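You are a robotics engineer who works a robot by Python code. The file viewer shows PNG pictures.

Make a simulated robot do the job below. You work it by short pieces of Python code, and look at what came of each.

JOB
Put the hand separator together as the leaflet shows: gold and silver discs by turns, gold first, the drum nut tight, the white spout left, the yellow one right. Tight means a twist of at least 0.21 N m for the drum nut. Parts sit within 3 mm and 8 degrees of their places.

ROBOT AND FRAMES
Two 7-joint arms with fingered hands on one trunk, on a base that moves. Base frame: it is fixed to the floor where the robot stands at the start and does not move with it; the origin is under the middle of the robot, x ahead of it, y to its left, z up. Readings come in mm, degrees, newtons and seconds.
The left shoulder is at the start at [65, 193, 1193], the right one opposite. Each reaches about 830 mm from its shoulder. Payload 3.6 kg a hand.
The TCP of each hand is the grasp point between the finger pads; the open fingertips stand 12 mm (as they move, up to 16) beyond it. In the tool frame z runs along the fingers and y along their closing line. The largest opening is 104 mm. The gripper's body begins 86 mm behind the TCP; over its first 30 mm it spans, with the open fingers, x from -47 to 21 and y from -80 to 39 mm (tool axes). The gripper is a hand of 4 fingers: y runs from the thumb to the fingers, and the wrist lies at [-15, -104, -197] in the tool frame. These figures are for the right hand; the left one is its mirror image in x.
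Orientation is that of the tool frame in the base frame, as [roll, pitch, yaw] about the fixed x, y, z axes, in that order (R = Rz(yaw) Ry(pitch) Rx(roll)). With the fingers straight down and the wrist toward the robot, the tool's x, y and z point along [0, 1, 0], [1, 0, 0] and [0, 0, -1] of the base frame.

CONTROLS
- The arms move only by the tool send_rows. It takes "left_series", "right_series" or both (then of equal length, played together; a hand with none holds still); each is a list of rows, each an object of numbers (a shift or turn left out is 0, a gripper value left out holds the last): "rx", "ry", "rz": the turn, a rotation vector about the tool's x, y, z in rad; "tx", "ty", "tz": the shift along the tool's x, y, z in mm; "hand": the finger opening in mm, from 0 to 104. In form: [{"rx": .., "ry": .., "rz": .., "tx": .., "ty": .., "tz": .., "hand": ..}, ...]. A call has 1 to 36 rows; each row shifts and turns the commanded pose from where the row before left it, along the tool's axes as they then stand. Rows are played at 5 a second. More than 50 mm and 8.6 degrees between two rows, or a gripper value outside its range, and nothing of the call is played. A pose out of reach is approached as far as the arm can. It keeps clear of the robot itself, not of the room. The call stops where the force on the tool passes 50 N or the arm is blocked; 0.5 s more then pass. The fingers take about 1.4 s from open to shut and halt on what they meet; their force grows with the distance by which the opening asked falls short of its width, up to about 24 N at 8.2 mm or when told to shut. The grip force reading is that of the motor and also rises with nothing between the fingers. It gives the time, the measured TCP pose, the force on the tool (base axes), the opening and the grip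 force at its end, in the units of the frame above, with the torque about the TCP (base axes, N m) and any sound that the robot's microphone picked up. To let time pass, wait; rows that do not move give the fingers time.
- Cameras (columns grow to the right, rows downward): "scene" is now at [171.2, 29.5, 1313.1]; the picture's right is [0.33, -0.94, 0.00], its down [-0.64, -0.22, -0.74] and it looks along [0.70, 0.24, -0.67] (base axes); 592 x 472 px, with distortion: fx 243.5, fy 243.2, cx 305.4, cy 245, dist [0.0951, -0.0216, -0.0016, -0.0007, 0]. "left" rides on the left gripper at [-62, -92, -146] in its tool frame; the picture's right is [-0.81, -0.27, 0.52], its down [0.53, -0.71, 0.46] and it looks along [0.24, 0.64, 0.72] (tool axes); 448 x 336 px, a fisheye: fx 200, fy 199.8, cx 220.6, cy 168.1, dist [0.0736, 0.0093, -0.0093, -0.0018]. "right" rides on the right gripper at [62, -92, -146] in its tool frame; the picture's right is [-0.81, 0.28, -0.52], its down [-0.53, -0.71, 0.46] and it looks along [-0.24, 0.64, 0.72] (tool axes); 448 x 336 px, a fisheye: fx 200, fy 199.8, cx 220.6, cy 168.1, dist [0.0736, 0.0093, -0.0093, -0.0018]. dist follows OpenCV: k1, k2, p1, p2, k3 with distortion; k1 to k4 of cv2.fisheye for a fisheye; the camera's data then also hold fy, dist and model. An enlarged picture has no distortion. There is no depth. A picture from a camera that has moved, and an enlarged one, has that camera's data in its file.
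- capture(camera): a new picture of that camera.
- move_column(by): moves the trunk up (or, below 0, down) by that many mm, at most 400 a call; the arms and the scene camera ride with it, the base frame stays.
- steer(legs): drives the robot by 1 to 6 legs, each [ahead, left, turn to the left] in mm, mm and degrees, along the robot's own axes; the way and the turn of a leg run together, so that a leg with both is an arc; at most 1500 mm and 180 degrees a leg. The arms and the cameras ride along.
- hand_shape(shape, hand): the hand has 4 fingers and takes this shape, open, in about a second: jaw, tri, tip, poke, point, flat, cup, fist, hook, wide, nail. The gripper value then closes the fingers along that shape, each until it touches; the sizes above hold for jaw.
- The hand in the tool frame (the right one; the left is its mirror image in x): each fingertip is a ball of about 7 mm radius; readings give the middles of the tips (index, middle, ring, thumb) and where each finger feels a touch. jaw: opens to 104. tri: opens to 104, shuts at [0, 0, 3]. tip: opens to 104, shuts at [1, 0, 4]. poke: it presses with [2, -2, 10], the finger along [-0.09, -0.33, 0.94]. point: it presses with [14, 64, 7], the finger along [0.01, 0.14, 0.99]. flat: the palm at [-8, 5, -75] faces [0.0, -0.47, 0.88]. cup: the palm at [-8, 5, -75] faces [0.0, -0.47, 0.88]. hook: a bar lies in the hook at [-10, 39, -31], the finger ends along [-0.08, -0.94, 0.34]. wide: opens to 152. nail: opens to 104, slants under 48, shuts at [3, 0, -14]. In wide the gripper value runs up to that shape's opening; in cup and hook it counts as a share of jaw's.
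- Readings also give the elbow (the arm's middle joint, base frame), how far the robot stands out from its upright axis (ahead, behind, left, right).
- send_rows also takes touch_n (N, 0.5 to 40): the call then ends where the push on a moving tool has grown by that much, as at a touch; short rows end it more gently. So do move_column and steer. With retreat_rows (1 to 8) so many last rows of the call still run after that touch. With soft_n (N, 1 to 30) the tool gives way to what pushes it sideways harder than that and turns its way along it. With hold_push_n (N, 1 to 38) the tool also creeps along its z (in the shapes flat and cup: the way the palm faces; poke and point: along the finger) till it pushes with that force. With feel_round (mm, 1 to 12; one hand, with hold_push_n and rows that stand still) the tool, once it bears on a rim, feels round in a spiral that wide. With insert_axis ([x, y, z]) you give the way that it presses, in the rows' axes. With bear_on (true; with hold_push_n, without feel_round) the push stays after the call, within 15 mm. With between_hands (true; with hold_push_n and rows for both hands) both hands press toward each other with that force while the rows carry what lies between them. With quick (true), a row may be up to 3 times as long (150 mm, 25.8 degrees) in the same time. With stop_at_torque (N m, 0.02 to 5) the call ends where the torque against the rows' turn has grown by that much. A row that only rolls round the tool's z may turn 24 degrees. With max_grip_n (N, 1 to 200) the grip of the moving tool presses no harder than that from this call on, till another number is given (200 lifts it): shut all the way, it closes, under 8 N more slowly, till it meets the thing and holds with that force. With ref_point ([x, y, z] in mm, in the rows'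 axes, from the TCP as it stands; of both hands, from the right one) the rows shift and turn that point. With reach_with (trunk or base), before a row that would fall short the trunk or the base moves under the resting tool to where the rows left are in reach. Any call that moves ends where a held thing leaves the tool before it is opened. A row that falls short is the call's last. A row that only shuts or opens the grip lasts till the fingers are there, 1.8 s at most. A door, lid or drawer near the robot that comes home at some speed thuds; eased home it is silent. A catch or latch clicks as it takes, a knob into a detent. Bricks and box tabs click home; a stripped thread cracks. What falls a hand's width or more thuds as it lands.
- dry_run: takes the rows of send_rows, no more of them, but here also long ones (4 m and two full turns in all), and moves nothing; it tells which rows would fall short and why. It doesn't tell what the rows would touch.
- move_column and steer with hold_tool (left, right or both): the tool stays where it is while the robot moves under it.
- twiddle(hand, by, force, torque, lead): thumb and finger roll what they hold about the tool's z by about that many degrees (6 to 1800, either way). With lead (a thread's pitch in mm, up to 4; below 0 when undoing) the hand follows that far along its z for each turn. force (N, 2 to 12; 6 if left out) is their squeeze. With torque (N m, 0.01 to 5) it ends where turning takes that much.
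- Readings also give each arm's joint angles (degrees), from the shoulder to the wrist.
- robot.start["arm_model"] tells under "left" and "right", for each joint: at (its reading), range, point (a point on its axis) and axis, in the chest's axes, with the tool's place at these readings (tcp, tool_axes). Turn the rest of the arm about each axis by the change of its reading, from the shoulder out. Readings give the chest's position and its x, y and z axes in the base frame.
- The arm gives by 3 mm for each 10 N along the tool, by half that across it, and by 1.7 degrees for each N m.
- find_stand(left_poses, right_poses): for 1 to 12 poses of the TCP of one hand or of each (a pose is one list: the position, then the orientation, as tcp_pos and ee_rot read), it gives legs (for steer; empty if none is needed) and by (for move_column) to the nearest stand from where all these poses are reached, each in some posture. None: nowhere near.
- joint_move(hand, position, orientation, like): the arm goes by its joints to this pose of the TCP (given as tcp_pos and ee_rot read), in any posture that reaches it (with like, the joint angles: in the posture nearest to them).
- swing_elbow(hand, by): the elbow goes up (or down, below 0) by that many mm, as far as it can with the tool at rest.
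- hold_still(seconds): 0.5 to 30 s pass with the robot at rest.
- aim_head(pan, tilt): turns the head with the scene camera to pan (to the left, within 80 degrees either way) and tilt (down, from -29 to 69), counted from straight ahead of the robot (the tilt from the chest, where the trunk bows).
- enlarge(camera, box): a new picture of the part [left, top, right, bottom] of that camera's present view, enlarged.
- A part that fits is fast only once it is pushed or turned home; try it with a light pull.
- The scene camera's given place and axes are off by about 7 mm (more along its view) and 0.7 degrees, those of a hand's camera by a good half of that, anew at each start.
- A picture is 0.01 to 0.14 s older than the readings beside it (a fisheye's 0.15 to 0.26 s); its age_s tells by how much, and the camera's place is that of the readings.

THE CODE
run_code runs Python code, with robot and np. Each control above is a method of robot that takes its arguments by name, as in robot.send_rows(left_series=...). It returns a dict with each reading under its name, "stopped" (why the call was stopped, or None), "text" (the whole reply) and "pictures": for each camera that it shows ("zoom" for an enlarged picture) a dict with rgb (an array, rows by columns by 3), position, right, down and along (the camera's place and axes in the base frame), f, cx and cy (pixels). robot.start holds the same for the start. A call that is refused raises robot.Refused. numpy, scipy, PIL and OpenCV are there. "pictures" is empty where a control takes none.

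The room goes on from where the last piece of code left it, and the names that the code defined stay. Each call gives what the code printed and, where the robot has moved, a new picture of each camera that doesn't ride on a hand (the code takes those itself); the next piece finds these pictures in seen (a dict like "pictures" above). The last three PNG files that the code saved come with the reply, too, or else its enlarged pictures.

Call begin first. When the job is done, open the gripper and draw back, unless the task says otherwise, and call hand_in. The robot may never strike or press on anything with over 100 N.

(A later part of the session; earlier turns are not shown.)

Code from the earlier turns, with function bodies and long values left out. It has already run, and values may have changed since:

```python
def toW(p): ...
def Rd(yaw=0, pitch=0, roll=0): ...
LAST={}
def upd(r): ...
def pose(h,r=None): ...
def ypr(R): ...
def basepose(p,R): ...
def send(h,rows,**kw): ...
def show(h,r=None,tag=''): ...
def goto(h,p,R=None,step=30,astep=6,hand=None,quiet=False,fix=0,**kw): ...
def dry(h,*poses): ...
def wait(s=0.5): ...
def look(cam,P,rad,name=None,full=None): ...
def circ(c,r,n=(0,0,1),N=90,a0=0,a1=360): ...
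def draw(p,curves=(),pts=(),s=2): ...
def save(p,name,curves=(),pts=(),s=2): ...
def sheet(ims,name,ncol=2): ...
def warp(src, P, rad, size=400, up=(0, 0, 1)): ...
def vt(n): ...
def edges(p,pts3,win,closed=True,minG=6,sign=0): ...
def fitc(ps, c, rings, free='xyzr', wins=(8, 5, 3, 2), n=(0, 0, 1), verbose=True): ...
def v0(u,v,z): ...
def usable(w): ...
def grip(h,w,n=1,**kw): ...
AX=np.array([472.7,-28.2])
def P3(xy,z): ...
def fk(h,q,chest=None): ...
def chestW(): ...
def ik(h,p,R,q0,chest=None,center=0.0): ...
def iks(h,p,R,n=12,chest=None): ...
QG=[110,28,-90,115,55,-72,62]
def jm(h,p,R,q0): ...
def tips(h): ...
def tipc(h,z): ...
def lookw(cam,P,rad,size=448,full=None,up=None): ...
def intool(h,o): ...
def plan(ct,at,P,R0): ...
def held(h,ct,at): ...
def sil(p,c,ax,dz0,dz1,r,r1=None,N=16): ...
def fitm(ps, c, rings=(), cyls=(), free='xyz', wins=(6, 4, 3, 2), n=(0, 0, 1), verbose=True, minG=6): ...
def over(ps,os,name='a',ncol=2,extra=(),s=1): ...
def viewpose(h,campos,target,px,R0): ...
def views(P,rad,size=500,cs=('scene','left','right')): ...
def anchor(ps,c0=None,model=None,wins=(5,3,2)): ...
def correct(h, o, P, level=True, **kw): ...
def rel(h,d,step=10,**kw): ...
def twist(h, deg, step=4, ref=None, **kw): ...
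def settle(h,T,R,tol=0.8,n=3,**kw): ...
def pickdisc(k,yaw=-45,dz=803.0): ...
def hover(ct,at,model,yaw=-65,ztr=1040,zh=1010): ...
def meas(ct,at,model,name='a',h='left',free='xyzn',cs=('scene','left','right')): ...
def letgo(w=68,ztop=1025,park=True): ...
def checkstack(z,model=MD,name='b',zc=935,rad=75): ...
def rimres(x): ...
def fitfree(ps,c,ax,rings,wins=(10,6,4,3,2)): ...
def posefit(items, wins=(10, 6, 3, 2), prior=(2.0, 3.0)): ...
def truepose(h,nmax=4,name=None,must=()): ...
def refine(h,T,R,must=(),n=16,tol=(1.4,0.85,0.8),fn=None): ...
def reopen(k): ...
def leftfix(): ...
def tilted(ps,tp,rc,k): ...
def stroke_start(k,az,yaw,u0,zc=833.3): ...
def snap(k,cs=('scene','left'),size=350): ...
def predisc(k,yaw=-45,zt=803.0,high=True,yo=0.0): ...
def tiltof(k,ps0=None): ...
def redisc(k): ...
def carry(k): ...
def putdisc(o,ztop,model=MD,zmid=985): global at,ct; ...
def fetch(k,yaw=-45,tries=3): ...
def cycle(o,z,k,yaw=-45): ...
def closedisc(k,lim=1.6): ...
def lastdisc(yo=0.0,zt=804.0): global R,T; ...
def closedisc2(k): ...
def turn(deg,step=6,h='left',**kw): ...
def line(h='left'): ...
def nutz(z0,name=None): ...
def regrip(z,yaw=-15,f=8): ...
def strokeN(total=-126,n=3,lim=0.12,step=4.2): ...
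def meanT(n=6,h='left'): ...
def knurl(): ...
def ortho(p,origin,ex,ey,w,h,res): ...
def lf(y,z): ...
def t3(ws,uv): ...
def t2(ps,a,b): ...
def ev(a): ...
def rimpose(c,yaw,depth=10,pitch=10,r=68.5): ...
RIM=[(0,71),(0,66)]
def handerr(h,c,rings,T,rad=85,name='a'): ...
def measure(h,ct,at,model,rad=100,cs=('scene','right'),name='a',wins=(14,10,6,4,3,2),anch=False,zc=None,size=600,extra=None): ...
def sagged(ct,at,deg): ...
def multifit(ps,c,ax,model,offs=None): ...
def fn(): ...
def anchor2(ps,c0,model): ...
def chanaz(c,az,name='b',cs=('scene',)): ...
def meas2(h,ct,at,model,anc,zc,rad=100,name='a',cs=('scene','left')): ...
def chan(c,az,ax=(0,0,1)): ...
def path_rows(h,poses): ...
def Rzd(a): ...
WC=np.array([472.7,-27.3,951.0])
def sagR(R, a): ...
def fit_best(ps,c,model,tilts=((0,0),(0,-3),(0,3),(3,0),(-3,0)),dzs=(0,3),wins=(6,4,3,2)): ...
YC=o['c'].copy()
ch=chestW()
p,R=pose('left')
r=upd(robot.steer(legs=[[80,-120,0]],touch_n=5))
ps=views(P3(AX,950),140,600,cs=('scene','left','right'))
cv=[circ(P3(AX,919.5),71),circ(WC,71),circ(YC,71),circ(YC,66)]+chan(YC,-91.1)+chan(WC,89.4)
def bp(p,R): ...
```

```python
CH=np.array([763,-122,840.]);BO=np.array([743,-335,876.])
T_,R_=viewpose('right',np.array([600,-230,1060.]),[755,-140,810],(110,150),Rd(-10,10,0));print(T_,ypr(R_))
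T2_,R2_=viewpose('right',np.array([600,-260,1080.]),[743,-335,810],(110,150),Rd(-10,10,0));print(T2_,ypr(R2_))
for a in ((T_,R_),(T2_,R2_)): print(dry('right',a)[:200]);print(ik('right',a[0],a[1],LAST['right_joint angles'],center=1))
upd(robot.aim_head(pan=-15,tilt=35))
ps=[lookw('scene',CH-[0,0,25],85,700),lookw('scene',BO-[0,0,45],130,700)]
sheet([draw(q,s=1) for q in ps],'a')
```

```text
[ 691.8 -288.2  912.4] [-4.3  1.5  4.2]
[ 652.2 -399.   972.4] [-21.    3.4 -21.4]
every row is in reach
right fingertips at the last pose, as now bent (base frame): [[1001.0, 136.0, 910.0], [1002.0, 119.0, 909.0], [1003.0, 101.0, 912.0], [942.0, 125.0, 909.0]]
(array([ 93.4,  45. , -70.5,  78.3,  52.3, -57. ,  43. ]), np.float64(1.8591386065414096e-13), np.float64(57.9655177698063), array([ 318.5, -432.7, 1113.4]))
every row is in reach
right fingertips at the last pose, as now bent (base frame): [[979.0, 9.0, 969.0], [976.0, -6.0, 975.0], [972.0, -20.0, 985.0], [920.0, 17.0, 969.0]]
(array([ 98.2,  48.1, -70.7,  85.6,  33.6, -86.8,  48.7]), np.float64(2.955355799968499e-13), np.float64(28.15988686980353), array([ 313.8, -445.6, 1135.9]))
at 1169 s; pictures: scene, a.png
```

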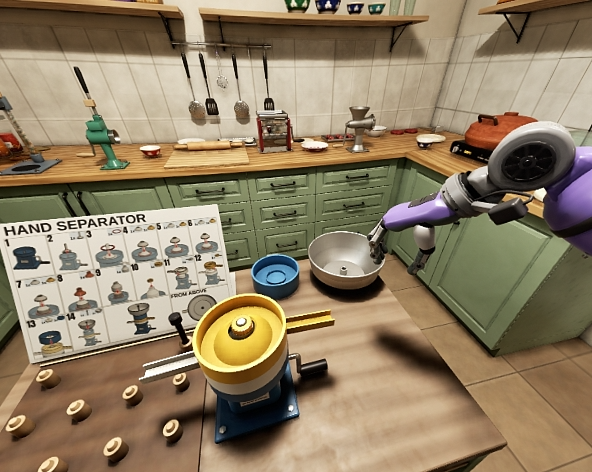

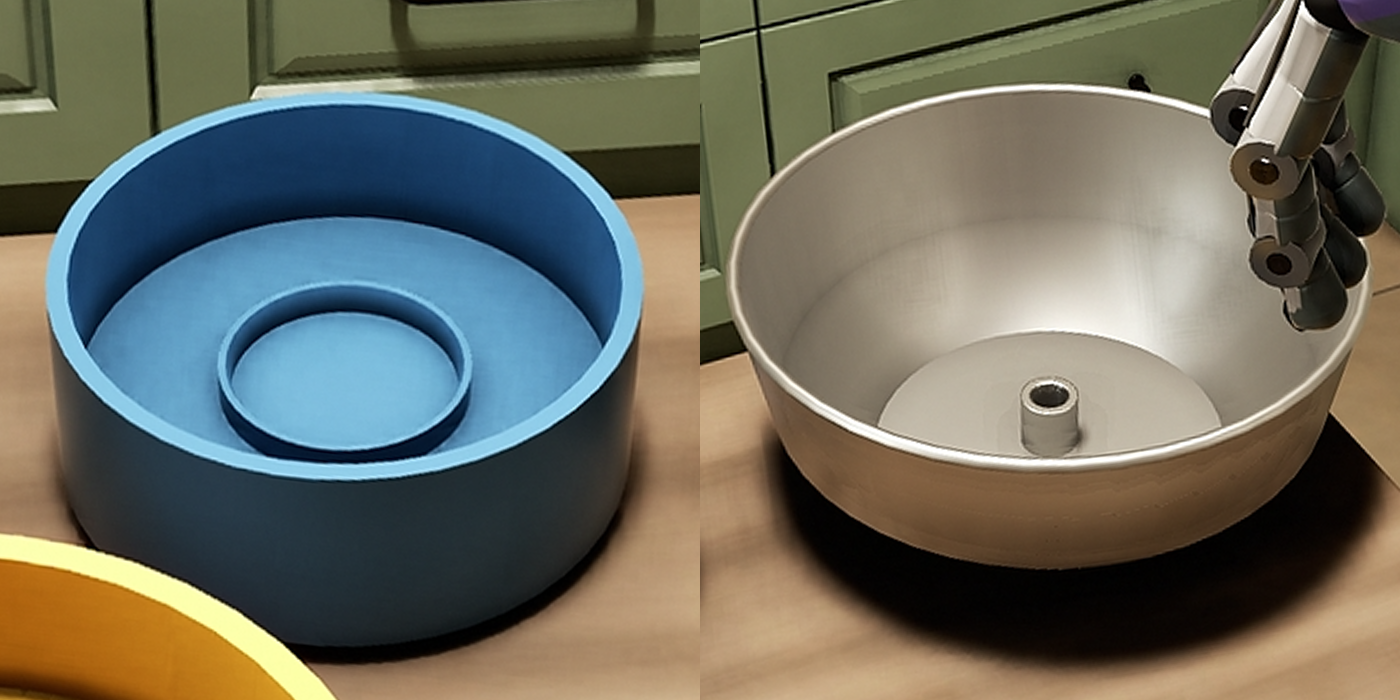

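```python
ps_s=ps
goto('right',T2_,R2_);wait(0.5)
pb=[lookw('scene',BO-[0,0,45],130,700),lookw('right',BO-[0,0,45],130,700)]
pbz=[lookw('scene',P3(BO,800),40,700),lookw('right',P3(BO,800),40,700)]
goto('right',T_+[0,0,25],R_);wait(0.5)
pc=[ps_s[0],lookw('right',CH-[0,0,25],85,700)]
sheet([draw(q,s=1) for q in [pb[1],pc[1]]+pbz],'a')
```

```text
[right] t=1171.7 p=[ 653.6 -400.9  974.6] ypr=[-20.9   3.3 -21.3] F=[ 0.1 -0.1  0.2] T=[-0.02, -0.01, 0.0] gap=42.0 gf=0.1 stop=None
    > right joints allow a turn about the tool's z of: [90.0, -100.0]
    > stops so far: 1
[right] t=1173.9 p=[ 690.7 -287.1  936. ] ypr=[-4.7  1.2  4. ] F=[-0.5  0.9  0.2] T=[0.01, -0.01, 0.04] gap=42.0 gf=0.0 stop=None
    > right joints allow a turn about the tool's z of: [90.0, -70.0]
    > stops so far: 1
at 1174 s; pictures: scene, a.png
```

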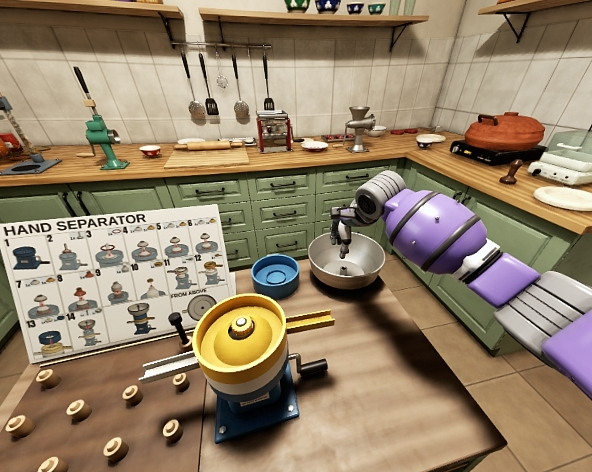

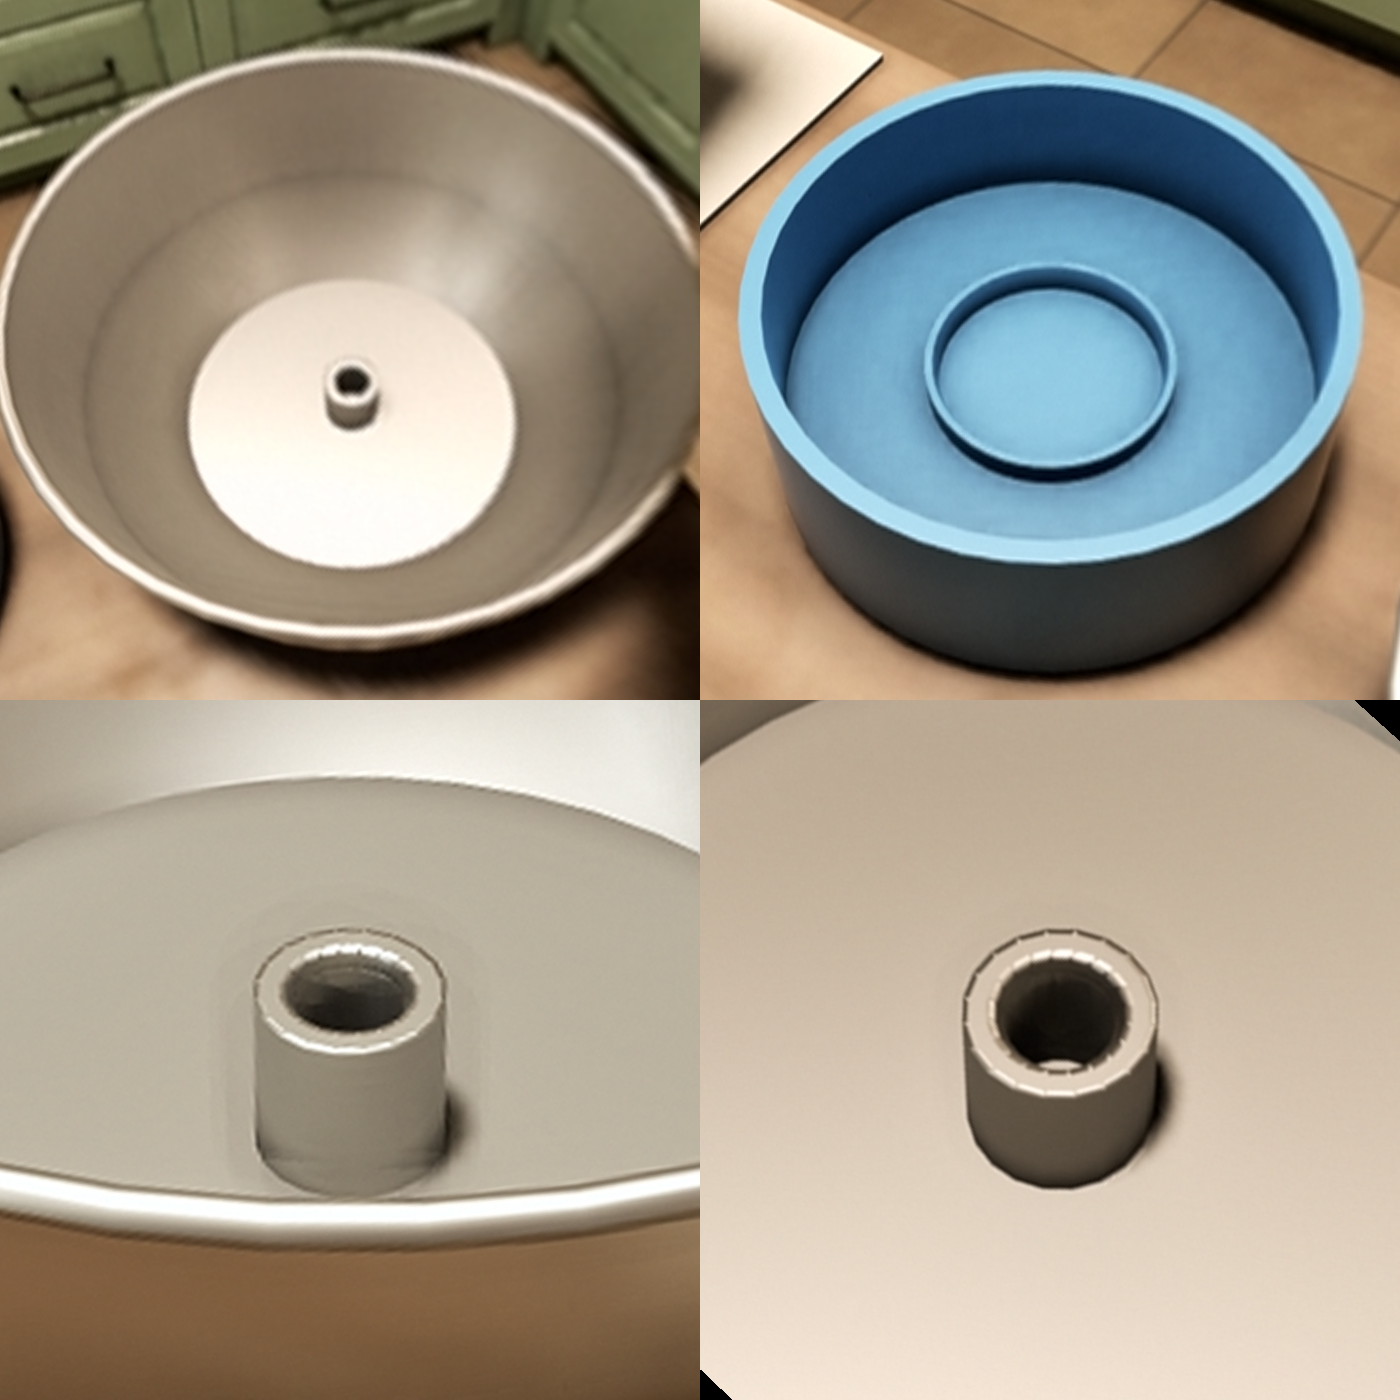

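```python
oc=fitm(pc,CH,rings=RIM,free='xyz',wins=(14,10,6,4,3,2));CH=oc['c'].copy()
def scan(ps,c,r0,dzs,half=180,rs=None):
    out=[]
    for dz in dzs:
        for r_ in (rs if rs is not None else [r0]):
            oo=fitm(ps,c,rings=[(dz,r_,half)],free='z',wins=(3,2),verbose=False)
            out.append((round(float(dz+oo['c'][2]-c[2]),1),r_,round(float(oo['med']),2),oo['N']))
    return out
print('floor',scan(pc,CH,66,[-40,-38,-36,-34],-60))
print('ringtop out',scan(pc,CH,0,[-29],180,rs=[30,30.5,31,31.5,32]))
print('ringtop in',scan(pc,CH,0,[-29],180,rs=[28,28.5,29,29.5,30]))
print('ringfloor in',scan(pc,CH,0,[-38,-36],-60,rs=[29]))
print('wall bottom',scan(pc,CH,0,[-52,-54,-56],50,rs=[71]))
over(pc,[oc],extra=[circ(CH+[0,0,-37],66),circ(CH+[0,0,-29],31),circ(CH+[0,0,-29],29),circ(CH+[0,0,-37],29),circ(CH+[0,0,-54],71)])
```

```text
c [ 764.4 -121.1  838.5] tilt [0. 0.] med 0.37 N 360
floor [(-38.6, 66, 0.23, 11), (-37.1, 66, 0.28, 133), (-36.8, 66, 0.17, 133), (-35.2, 66, 0.06, 19)]
ringtop out [(-29.9, 30, 0.49, 101), (-29.0, 30.5, 0.71, 101), (-29.1, 31, 0.47, 180), (-29.5, 31.5, 0.53, 128), (-28.3, 32, 0.39, 54)]
ringtop in [(-28.0, 28, 0.38, 75), (-28.4, 28.5, 0.42, 101), (-29.2, 29, 0.5, 159), (-29.5, 29.5, 0.47, 142), (-29.9, 30, 0.49, 101)]
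ringfloor in [(-38.2, 29, 0.46, 59), (-36.3, 29, 0.5, 58)]
wall bottom [(-53.7, 71, 0.44, 85), (-53.9, 71, 0.54, 97), (-55.0, 71, 0.19, 65)]
at 1174 s; pictures: a.png
```

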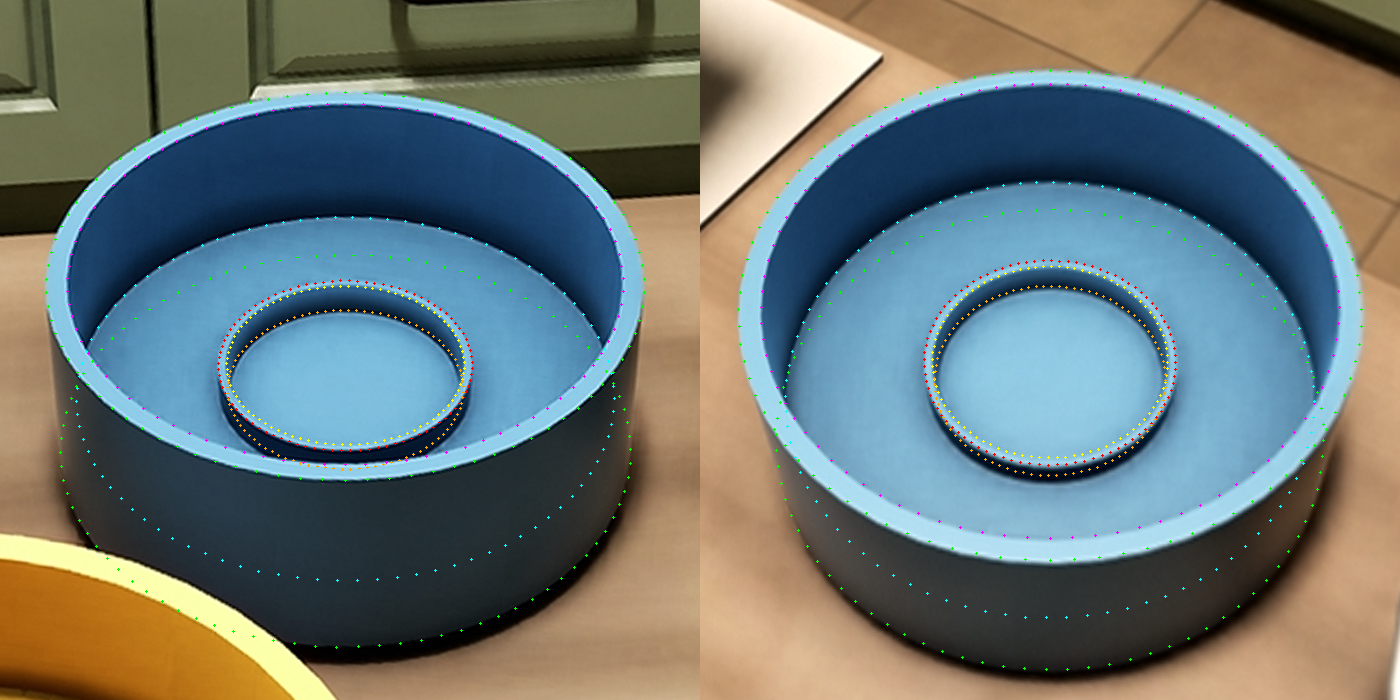

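```python
ob=fitc(pbz,[743,-335,809.6],[(0,11)],free='xyzr',wins=(20,12,8,5,3))
TB=ob['c'].copy()
o2=fitc(pb,P3(TB,876),[(0,116)],free='xyzr',wins=(10,6,4,3))
o3=fitc(pb,P3(TB,790),[(0,66)],free='zr',wins=(14,10,6,4,3))
sheet([draw(q,ob['curves']+o2['curves']+o3['curves']+[circ(P3(TB,o3['c'][2]),ob['r'][0])],s=1) for q in pb+pbz],'a')
goto('right',[640,-270,980],Rd(10))
r=upd(robot.move_column(by=-80,hold_tool='both'));show('right');show('left');print(chestW(),LAST['stands out'])
for y in (0,15,30):
    q,e,mg,el=ik('right',P3(CH,812),Rd(y),LAST['right_joint angles'],center=1);print(y,np.round(q),round(e,1),round(mg),np.round(el))
print(dry('right',(P3(CH,900),Rd(10)),(P3(CH,810),Rd(10))))
```

```text
c [ 742.6 -335.8  808.5] r [10.9] dz [0.] tilt [0. 0.] med 0.76 N 128
c [ 742.3 -335.7  876.1] r [114.5] dz [0.] tilt [0. 0.] med 0.45 N 129
c [ 742.6 -335.8  786.3] r [67.7] dz [0.] tilt [0. 0.] med 0.25 N 98
[right] t=1175.6 p=[ 639.6 -270.5  979.8] ypr=[10.2  0.3  0.2] F=[ 0.4 -0.4  0.1] T=[-0.02, 0.02, 0.02] gap=42.0 gf=0.1 stop=None
    > right joints allow a turn about the tool's z of: [130.0, -90.0]
    > stops so far: 1
[right] t=1177.5 p=[ 639.9 -269.6  980.5] ypr=[10.2  0.3  0.2] F=[ 1.2 -0.5  0.5] T=[0.03, -0.01, -0.02] gap=42.0 gf=0.0 stop=None
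    > stops so far: 1
[left] t=1177.5 p=[429.  294.5 999.5] ypr=[-37.5  34.2  -7.7] F=[ 0.5  0.5 -0.3] T=[-0.0, -0.02, 0.04] gap=10.0 gf=0.0 stop=None
    > stops so far: 1
(array([  89.5,  -38.1, 1124.6]), array([[ 0.8, -0. ,  0.5],
       [ 0. ,  1. ,  0. ],
       [-0.5,  0. ,  0.8]])) [678.0, 274.0, 578.0, 475.0]
0 [103.  13. -70.  49.  44. -59.  40.] 0.0 36 [ 404. -271. 1024.]
15 [103.  14. -68.  47.  54. -54.  18.] 0.0 37 [ 403. -280. 1024.]
30 [103.  12. -62.  38.  67. -53. -10.] 0.0 35 [ 405. -271. 1027.]
every row is in reach
right fingertips at the last pose, as now bent (base frame): [[1045.0, 318.0, 805.0], [1050.0, 302.0, 805.0], [1056.0, 286.0, 809.0], [991.0, 293.0, 806.0]]
at 1178 s; pictures: scene, a.png
```

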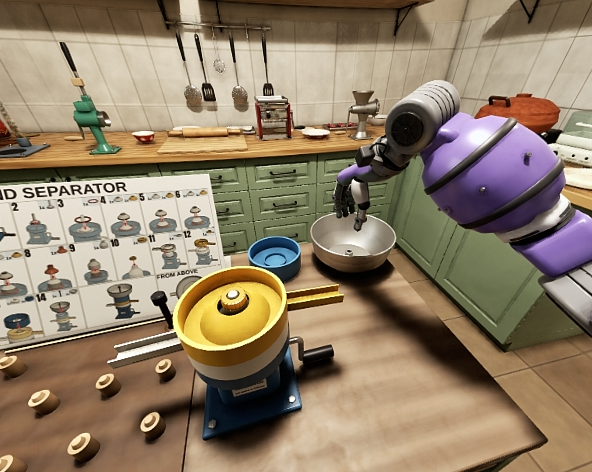

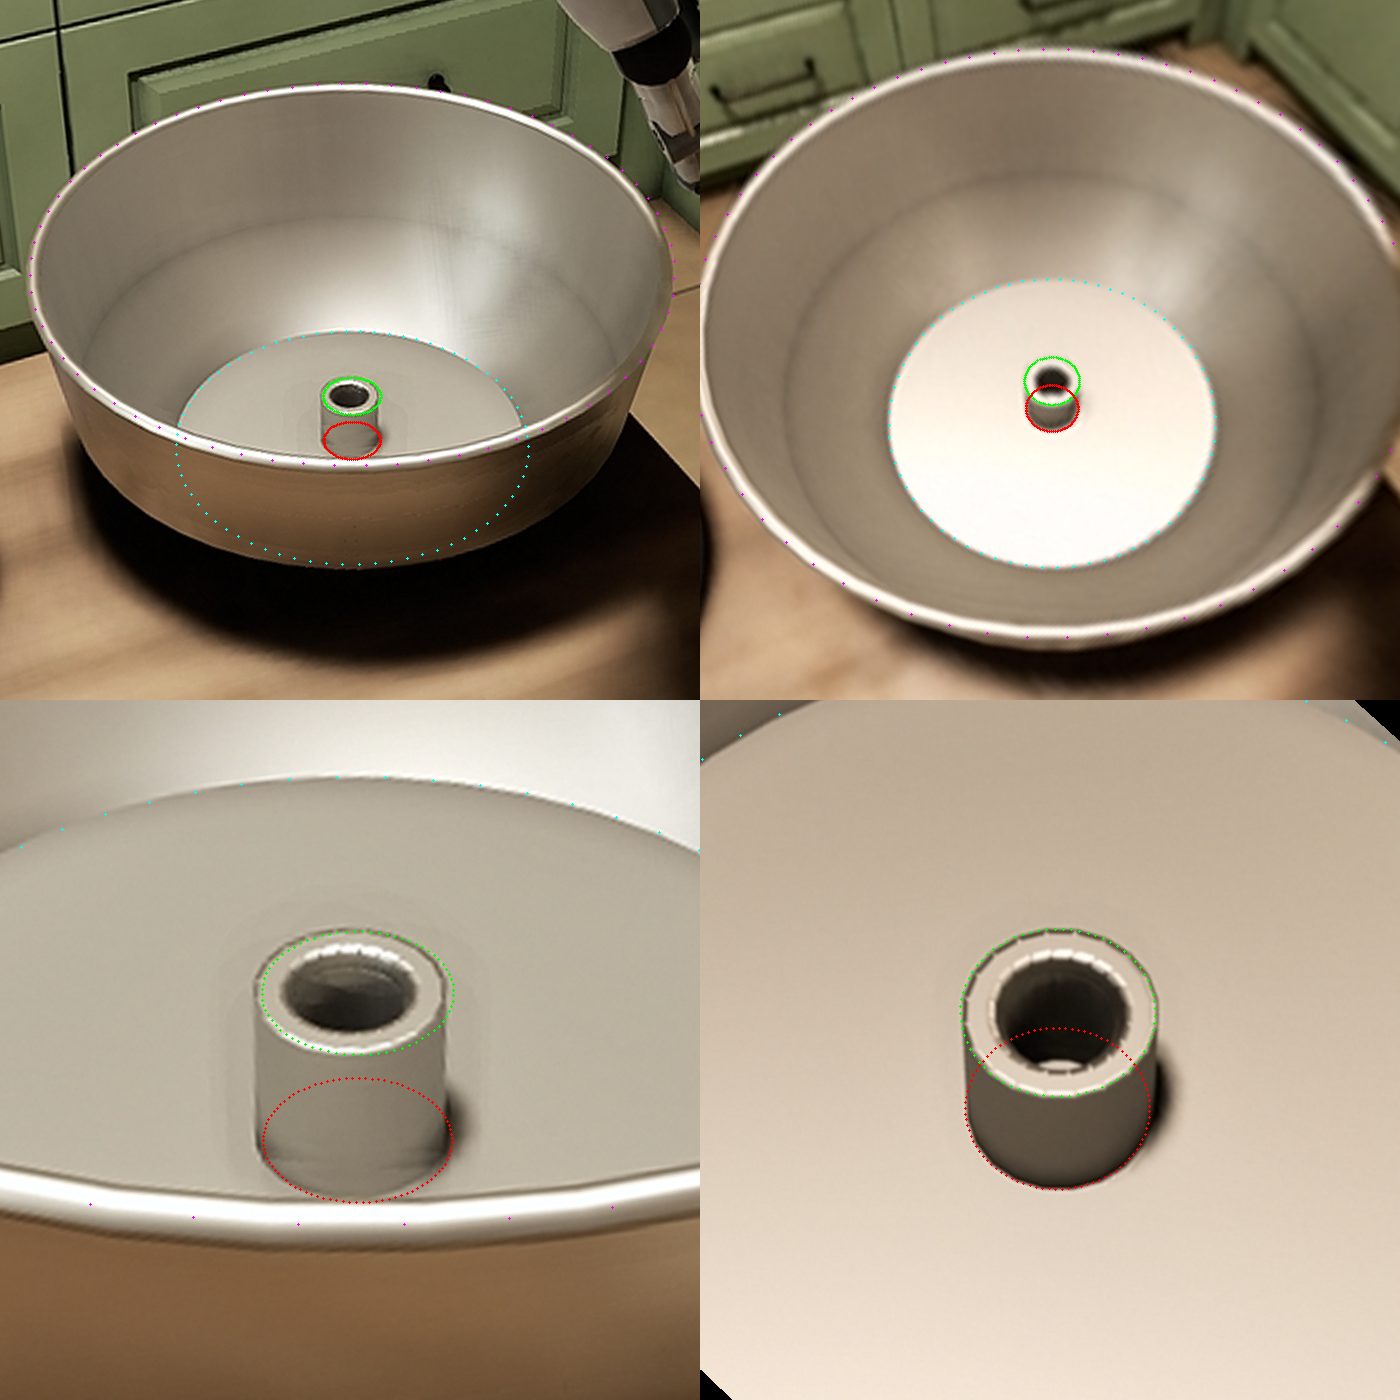

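```python
BOWL=np.array([742.5,-335.5,876.1])
def obst(top=None):
    pts=np.vstack(chan(YC,-91.1)+chan(WC,89.4)+[circ(YC,71),[P3(AX,994.4)]]+([circ(P3(AX,top[0]),top[1])] if top else []));return pts
def clear(h,top=None):
    p,R=pose(h);s=1 if h=='right' else -1
    w=p+R@np.array([-15*s,-104,-197]);e=toW(LAST[h+'_elbow']);cam=p+R@np.array([62*s,-92,-146])
    O=obst(top);d=w-e;t=np.clip((O-e)@d/(d@d),0,1);D=np.linalg.norm(O-(e+t[:,None]*d),axis=1)
    print('elbow',np.round(e),'wrist',np.round(w),'forearm dist %.0f'%D.min(),'cam dist %.0f'%np.linalg.norm(O-cam,axis=1).min(),LAST[h+'_joint angles'])
upd(robot.hand_shape(shape='tri',hand='right'));grip('right',74,max_grip_n=8)
clear('right')
goto('right',[720,-200,920],Rd(10));clear('right')
upd(robot.swing_elbow(hand='right',by=50));clear('right')
```

```text
elbow [ 328. -435. 1026.] wrist [ 540. -305. 1175.] forearm dist 232 cam dist 177 [94.5, 43.8, -37.3, 96.8, 54.8, -89.5, 23.3]
[right] t=1182.0 p=[ 720.4 -200.1  920.8] ypr=[10.2 -0.1 -0.3] F=[-0.9 -0.2 -0.3] T=[-0.02, 0.01, 0.01] gap=76.4 gf=0.1 stop=None
    > right joints allow a turn about the tool's z of: [90.0, -60.0]
    > stops so far: 1
elbow [ 377. -351. 1013.] wrist [ 621. -232. 1118.] forearm dist 150 cam dist 149 [98.0, 26.8, -44.7, 74.3, 44.4, -79.5, 20.1]
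elbow [ 380. -379. 1067.] wrist [ 621. -232. 1118.] forearm dist 177 cam dist 148 [109.1, 33.4, -66.9, 74.3, 57.9, -69.5, 28.4]
at 1183 s; pictures: scene
```

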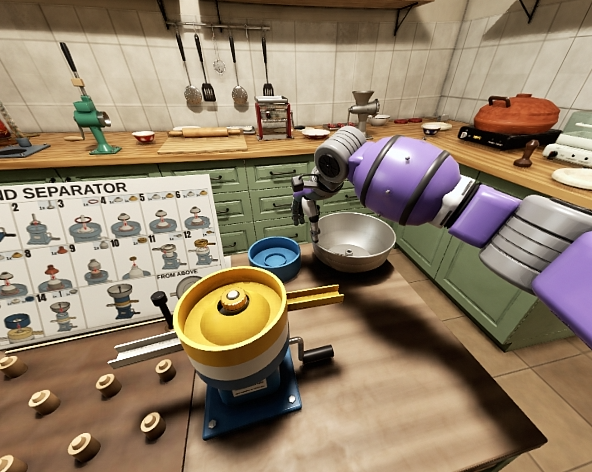

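```python
goto('right',P3(CH,880),Rd(10));clear('right')
upd(robot.swing_elbow(hand='right',by=40));clear('right')
wait(0.5)
ps=views(CH-[0,0,5],100,700,cs=('scene','right'))
o=fitm(ps,CH,rings=RIM,free='xy',wins=(8,6,4,3,2))
for q in ps: fitm(q,CH,rings=RIM,free='xy',wins=(8,6,4,3,2))
sheet([draw(q,tipc('right',q)+[circ(CH,71),circ(CH+[0,0,-29.2],31)],s=1) for q in ps],'a');print(LAST['right_fingertips'])
```

```text
[right] t=1184.5 p=[ 766.4 -120.4  881.6] ypr=[ 9.6 -0.1  0.3] F=[-0.9  0.1  0.9] T=[0.01, -0.01, 0.0] gap=76.4 gf=0.1 stop=None
    > right joints allow a turn about the tool's z of: [50.0, -30.0]
    > stops so far: 1
elbow [ 411. -284. 1057.] wrist [ 667. -154. 1079.] forearm dist 117 cam dist 136 [109.0, 15.3, -68.1, 51.8, 53.5, -62.7, 26.4]
elbow [ 413. -294. 1097.] wrist [ 667. -152. 1078.] forearm dist 141 cam dist 136 [118.7, 17.0, -91.3, 51.7, 70.6, -53.6, 32.0]
c [ 764.9 -120.8  838.5] tilt [0. 0.] med 0.24 N 300
c [ 764.8 -120.8  838.5] tilt [0. 0.] med 0.24 N 164
c [ 765.  -120.7  838.5] tilt [0. 0.] med 0.28 N 139
[[7.9, 43.5, 3.4], [-9.2, 44.3, 3.6], [-24.7, -6.7, -55.9], [-0.8, -45.1, 2.7]]
at 1186 s; pictures: scene, a.png
```

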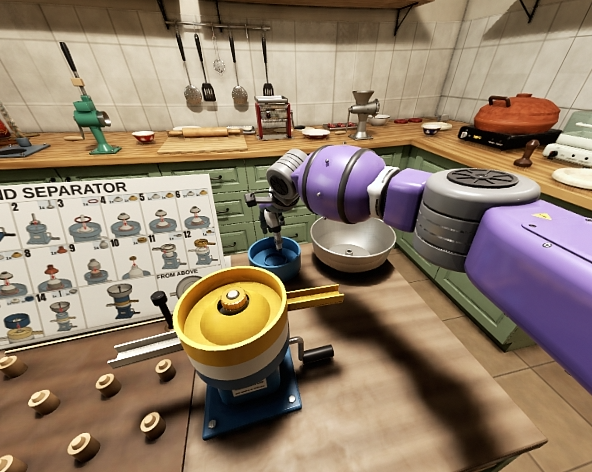

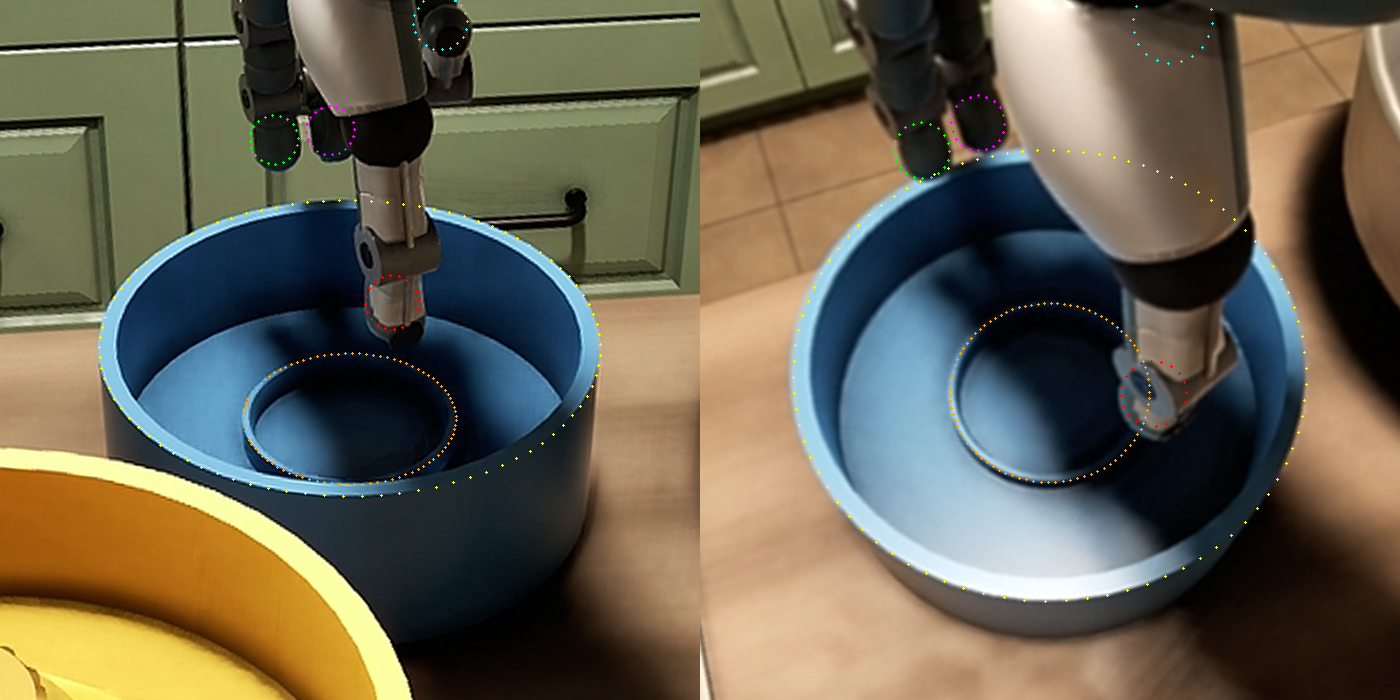

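```python
CH=np.array([764.9,-120.8,838.5])
goto('right',P3(CH,845),Rd(10),step=10,touch_n=3);clear('right')
if not LAST['stopped']:
    goto('right',P3(CH,822),Rd(10),step=5,touch_n=3);clear('right')
wait(0.5)
ps=views(CH-[0,0,10],100,700,cs=('scene','right'))
sheet([draw(q,tipc('right',q)+[circ(CH,71),circ(CH+[0,0,-29.2],31)],s=1) for q in ps],'a');print(LAST['right_fingertips'])
for q in ps: fitm(q,CH,rings=RIM,free='xy',wins=(8,6,4,3,2))
```

```text
[right] t=1188.4 p=[ 764.  -123.1  845.6] ypr=[10.2  0.2 -0.5] F=[-0.1 -0.1 -0.5] T=[0.02, 0.06, -0.03] gap=76.4 gf=0.2 stop=None
    > right joints allow a turn about the tool's z of: [50.0, -30.0]
    > stops so far: 1
elbow [ 413. -295. 1078.] wrist [ 663. -155. 1042.] forearm dist 119 cam dist 125 [115.1, 17.2, -91.6, 51.8, 67.6, -50.5, 32.9]
[right] t=1189.8 p=[ 764.1 -121.8  820.7] ypr=[10.2 -0.1  0.3] F=[ 0.  -0.4  1. ] T=[0.02, 0.02, -0.01] gap=76.4 gf=0.0 stop=None
    > right joints allow a turn about the tool's z of: [50.0, -30.0]
    > stops so far: 1
elbow [ 411. -289. 1068.] wrist [ 665. -156. 1018.] forearm dist 104 cam dist 127 [112.5, 15.9, -91.1, 48.8, 67.3, -48.2, 31.7]
[[7.9, 43.5, 3.4], [-9.2, 44.3, 3.6], [-24.7, -6.7, -55.9], [-0.8, -45.1, 2.7]]
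c [ 764.8 -120.8  838.5] tilt [0. 0.] med 0.24 N 149
c [ 764.2 -121.   838.5] tilt [0. 0.] med 0.49 N 132
at 1190 s; pictures: scene, a.png
```

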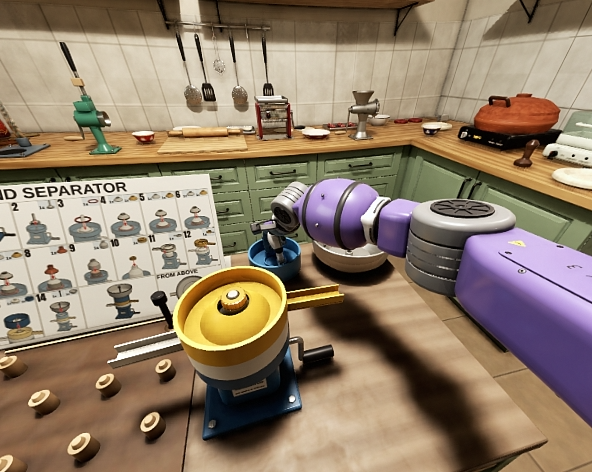

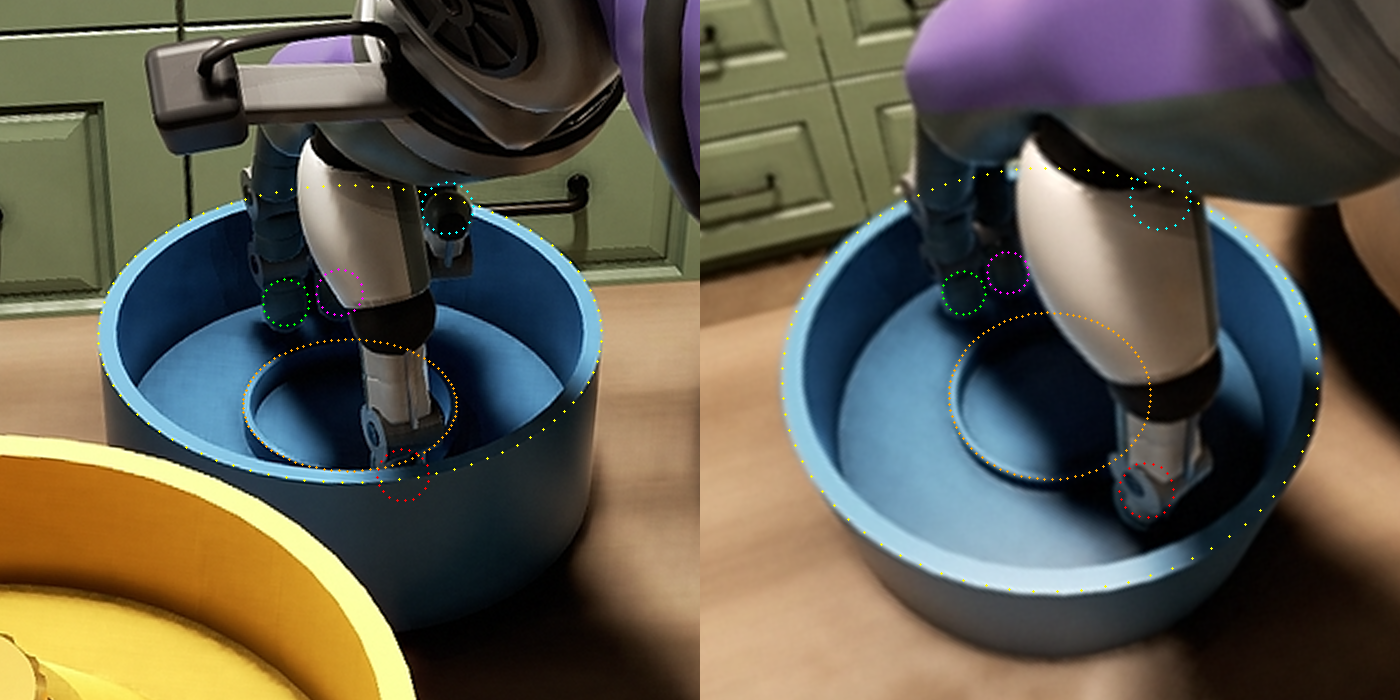

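```python
grip('right',69)
goto('right',P3(CH,808)+[0.5,0.5,0],Rd(10),step=2.5,touch_n=2.5);clear('right')
print(LAST['right_fingertips'])
r=send('right',[{'hand':40.},{},{},{}],hold_push_n=4,max_grip_n=10);show('right');print(LAST['right_fingertips'])
ps=views(CH-[0,0,10],100,700,cs=('scene','right'))
MC=dict(rings=[(0,71),(0,66),(-37,66,-60)])
o=fitm(ps,CH,free='xyzn',wins=(8,6,4,3,2),**MC)
over(ps,[o]);ct,at=intool('right',o);print(ct,at)
```

```text
[right] t=1193.1 p=[ 765.5 -120.5  815. ] ypr=[10.2 -0.1  0.3] F=[-0.   0.5  0.6] T=[-0.03, 0.0, -0.01] gap=72.1 gf=0.0 stop=stopped in row 5 (right hand): the force on the tool changed by as much as was asked; the commanded pose now lies on the row's line, as far along as the tool got
    > right_touch: [-, [-12.1, 42.4, 12.2], -, -]
    > right joints allow a turn about the tool's z of: [50.0, -30.0]
    > stops so far: 1
    > stopped in row 5 (right hand): the force on the tool changed by as much as was asked; the commanded pose now lies on the row's line, as far along as the tool got
elbow [ 410. -285. 1058.] wrist [ 666. -155. 1012.] forearm dist 96 cam dist 129 [111.9, 15.1, -90.9, 47.4, 67.1, -47.6, 31.1]
[[8.6, 41.5, 3.8], [-8.0, 41.9, 3.9], [-24.7, -6.7, -55.9], [-0.3, -43.0, 3.1]]
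[right] t=1194.9 p=[ 765.  -120.1  814.7] ypr=[10.2 -0.   0.3] F=[-0.7  0.4  3.8] T=[-0.01, -0.03, 0.03] gap=54.9 gf=9.8 stop=None
    > left_mean force: [0.05, 0.38, -0.08]
    > right_mean force: [-0.86, 0.28, 3.59]
    > right_touch: [[8.2, 27.3, 3.8], [-9.0, 29.5, 7.5], -, [0.6, -32.8, 4.6]]
    > right joints allow a turn about the tool's z of: [50.0, -20.0]
    > stops so far: 1
[[7.5, 32.7, 3.9], [-8.7, 32.0, 3.8], [-24.4, -6.2, -63.5], [-0.1, -38.2, 3.0]]
c [ 762.8 -120.2  839.2] tilt [0. 0.] med 0.29 N 355
[  0.4  -2.2 -24.5] [ 0.  0. -1.]
at 1195 s; pictures: scene, a.png
```

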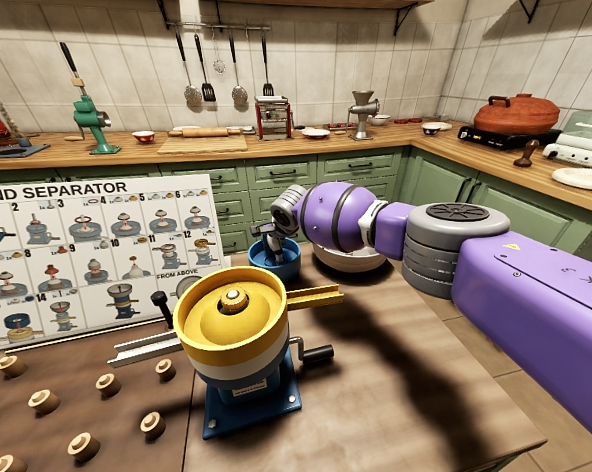

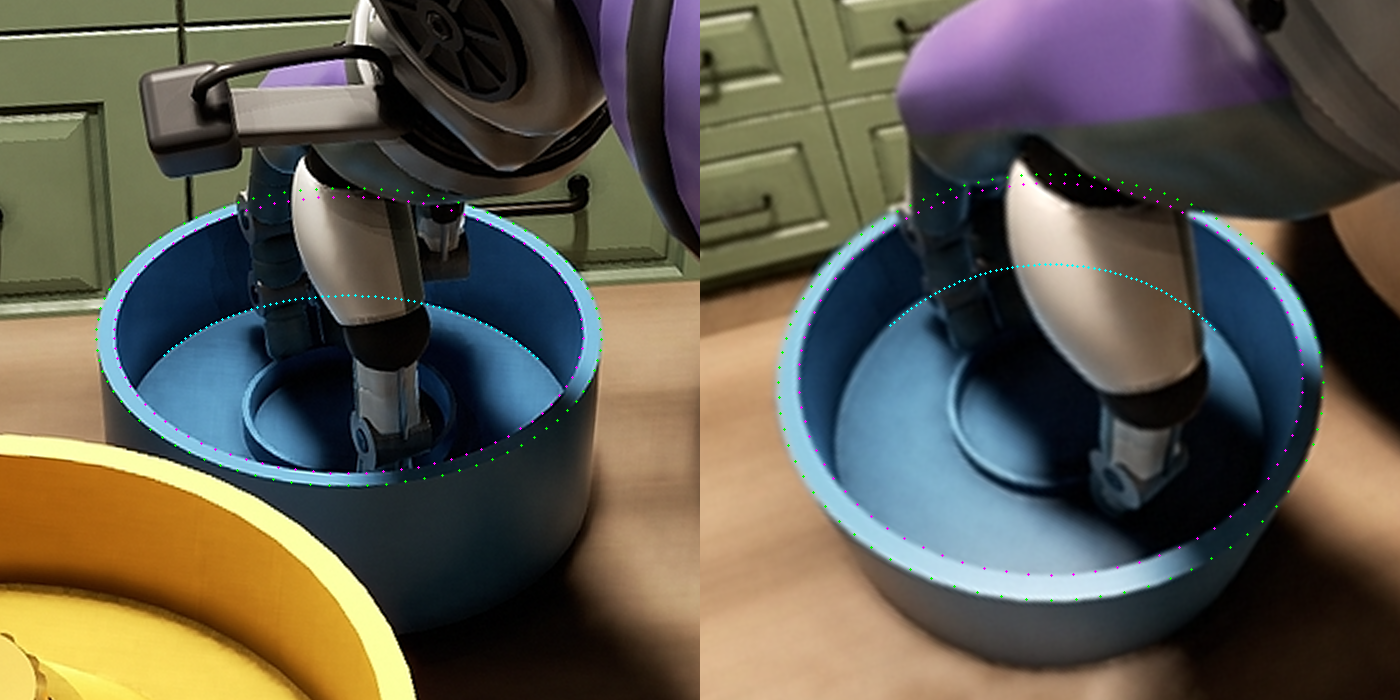

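```python
def chk(h,ct,at,model,cs=('right',),rad=100,name='a'):
    c,ax=held(h,ct,at);ps=views(c-[0,0,10],rad,600,cs=cs)
    o=fitm(ps,c,n=ax,free='xyzn',wins=(10,6,4,3,2),verbose=False,**model)
    a,b=intool(h,o);print('t',LAST['clock'],'in tool',a,'tilt',np.degrees(b[:2]),'world',o['c'],'N',o['N'],'gap',LAST[h+'_finger_gap'],[l for l in LAST['text'].split('\n') if l.startswith(h+'_touch')])
    over(ps,[o],name);return o
rel('right',[0,0,7],step=2.5)
for k in range(4):
    wait(2);o=chk('right',ct,at,MC,cs=('scene','right'))
show('right')
```

```text
[right] t=1196.7 p=[ 764.6 -121.1  818.5] ypr=[10.  -0.   0.3] F=[ 0.3 -0.6 -0.7] T=[0.0, 0.03, 0.04] gap=54.7 gf=9.5 stop=None
    > right_touch: [[8.5, 28.2, 4.4], [-7.8, 27.0, 4.0], -, [-0.5, -32.6, 4.7]]
    > right joints allow a turn about the tool's z of: [50.0, -30.0]
    > stops so far: 1
t 1198.7 in tool [  0.1  -3.4 -23.7] tilt [-0.4 -0.6] world [ 760.5 -122.   843.1] N 321 gap 54.7 ['right_touch: [[7.7, 27.8, 3.5], [-6.4, 28.5, 3.1], -, [0.6, -33.5, 5.6]]']
t 1200.7 in tool [  0.1  -3.6 -23.8] tilt [-0.4 -0.6] world [ 760.4 -122.   843.2] N 321 gap 54.7 ['right_touch: [[7.1, 28.0, 4.3], [-7.4, 28.6, 4.1], -, [0.3, -33.3, 4.6]]']
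t 1202.7 in tool [  0.3  -3.6 -23.9] tilt [-0.5 -0.6] world [ 760.3 -121.8  843.3] N 315 gap 53.5 ['right_touch: [[7.8, 28.1, 4.2], [-5.6, 28.1, 3.8], -, [0.3, -32.9, 4.5]]']
t 1204.7 in tool [  0.9  -3.7 -23.8] tilt [-0.4 -0.8] world [ 760.1 -121.2  843.2] N 324 gap 53.7 ['right_touch: [[8.5, 29.0, 4.0], [-5.6, 26.8, 4.4], -, [1.6, -33.3, 4.8]]']
[right] t=1204.7 p=[ 763.8 -121.3  819.4] ypr=[10.1 -0.1  0.3] F=[ 0.1 -0.5 -1.2] T=[-0.02, -0.03, 0.0] gap=53.7 gf=10.1 stop=None
    > left_mean force: [-0.04, 0.02, -0.03]
    > right_mean force: [-0.12, 0.0, -1.13]
    > right_touch: [[8.5, 29.0, 4.0], [-5.6, 26.8, 4.4], -, [1.6, -33.3, 4.8]]
    > stops so far: 1
at 1205 s; pictures: scene, a.png
```

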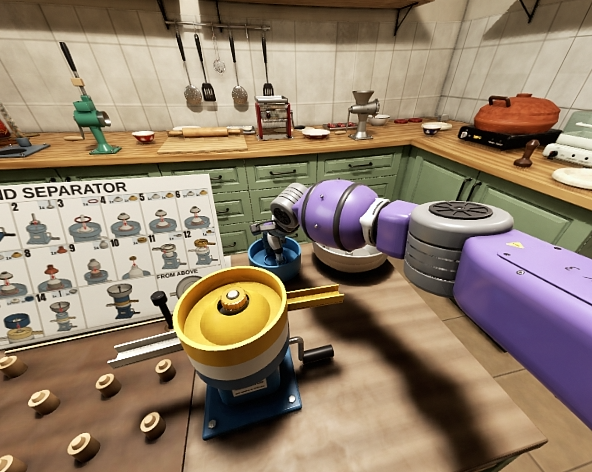

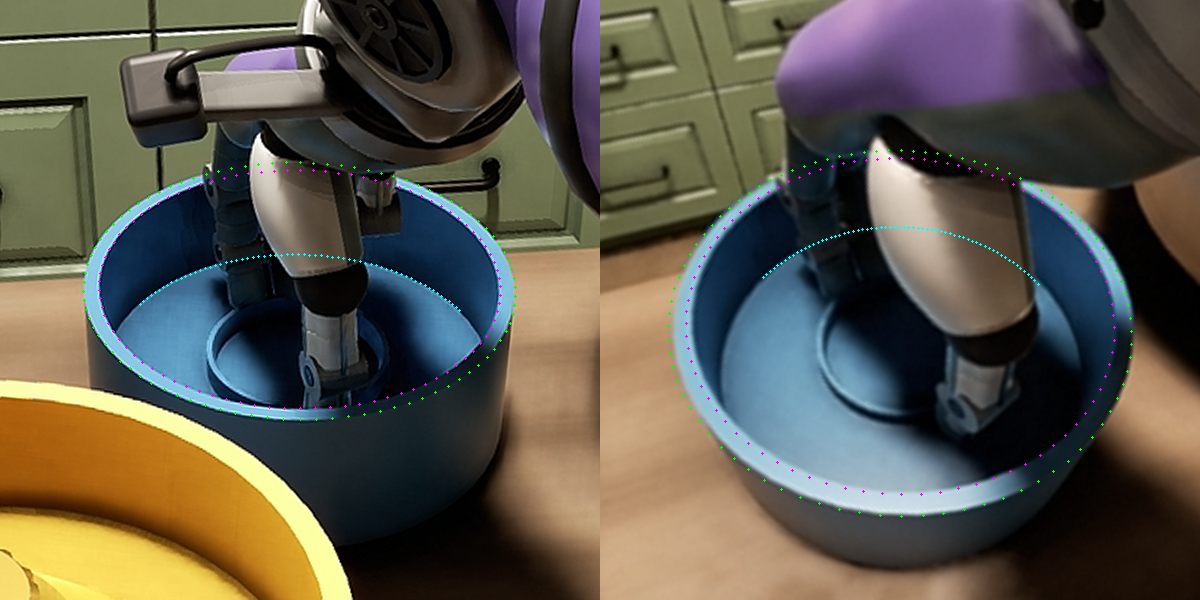

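```python
ct,at=intool('right',o)
p,R=pose('right')
for k in range(2):
    pts=[(p+[0,0,25],R),(p+[-20,10,25],Rzd(8)@R),(p+[-20,10,8],Rzd(16)@R),(p+[0,0,25],Rzd(8)@R),(p+[0,0,5],R)]*2
    send('right',path_rows('right',pts));wait(0.5);o=chk('right',ct,at,MC,cs=('scene','right'))
clear('right');print(LAST['right_fingertips'])
```

```text
t 1207.2 in tool [ -1.   -4.6 -23.4] tilt [-2.6 -2.5] world [ 760.9 -121.3  864.4] N 116 gap 39.7 []
t 1210.3 in tool [  0.2  -4.2 -23.1] tilt [-2.4 -2.9] world [ 759.8 -122.6  847.1] N 116 gap 39.6 []
elbow [ 411. -289. 1066.] wrist [ 664. -155. 1021.] forearm dist 104 cam dist 126 [114.5, 16.4, -93.6, 50.2, 68.6, -48.0, 33.3]
[[7.9, 26.0, 5.1], [-9.0, 26.6, 3.7], [-25.7, -7.0, -56.3], [0.9, -28.0, 2.2]]
at 1210 s; pictures: scene, a.png
```

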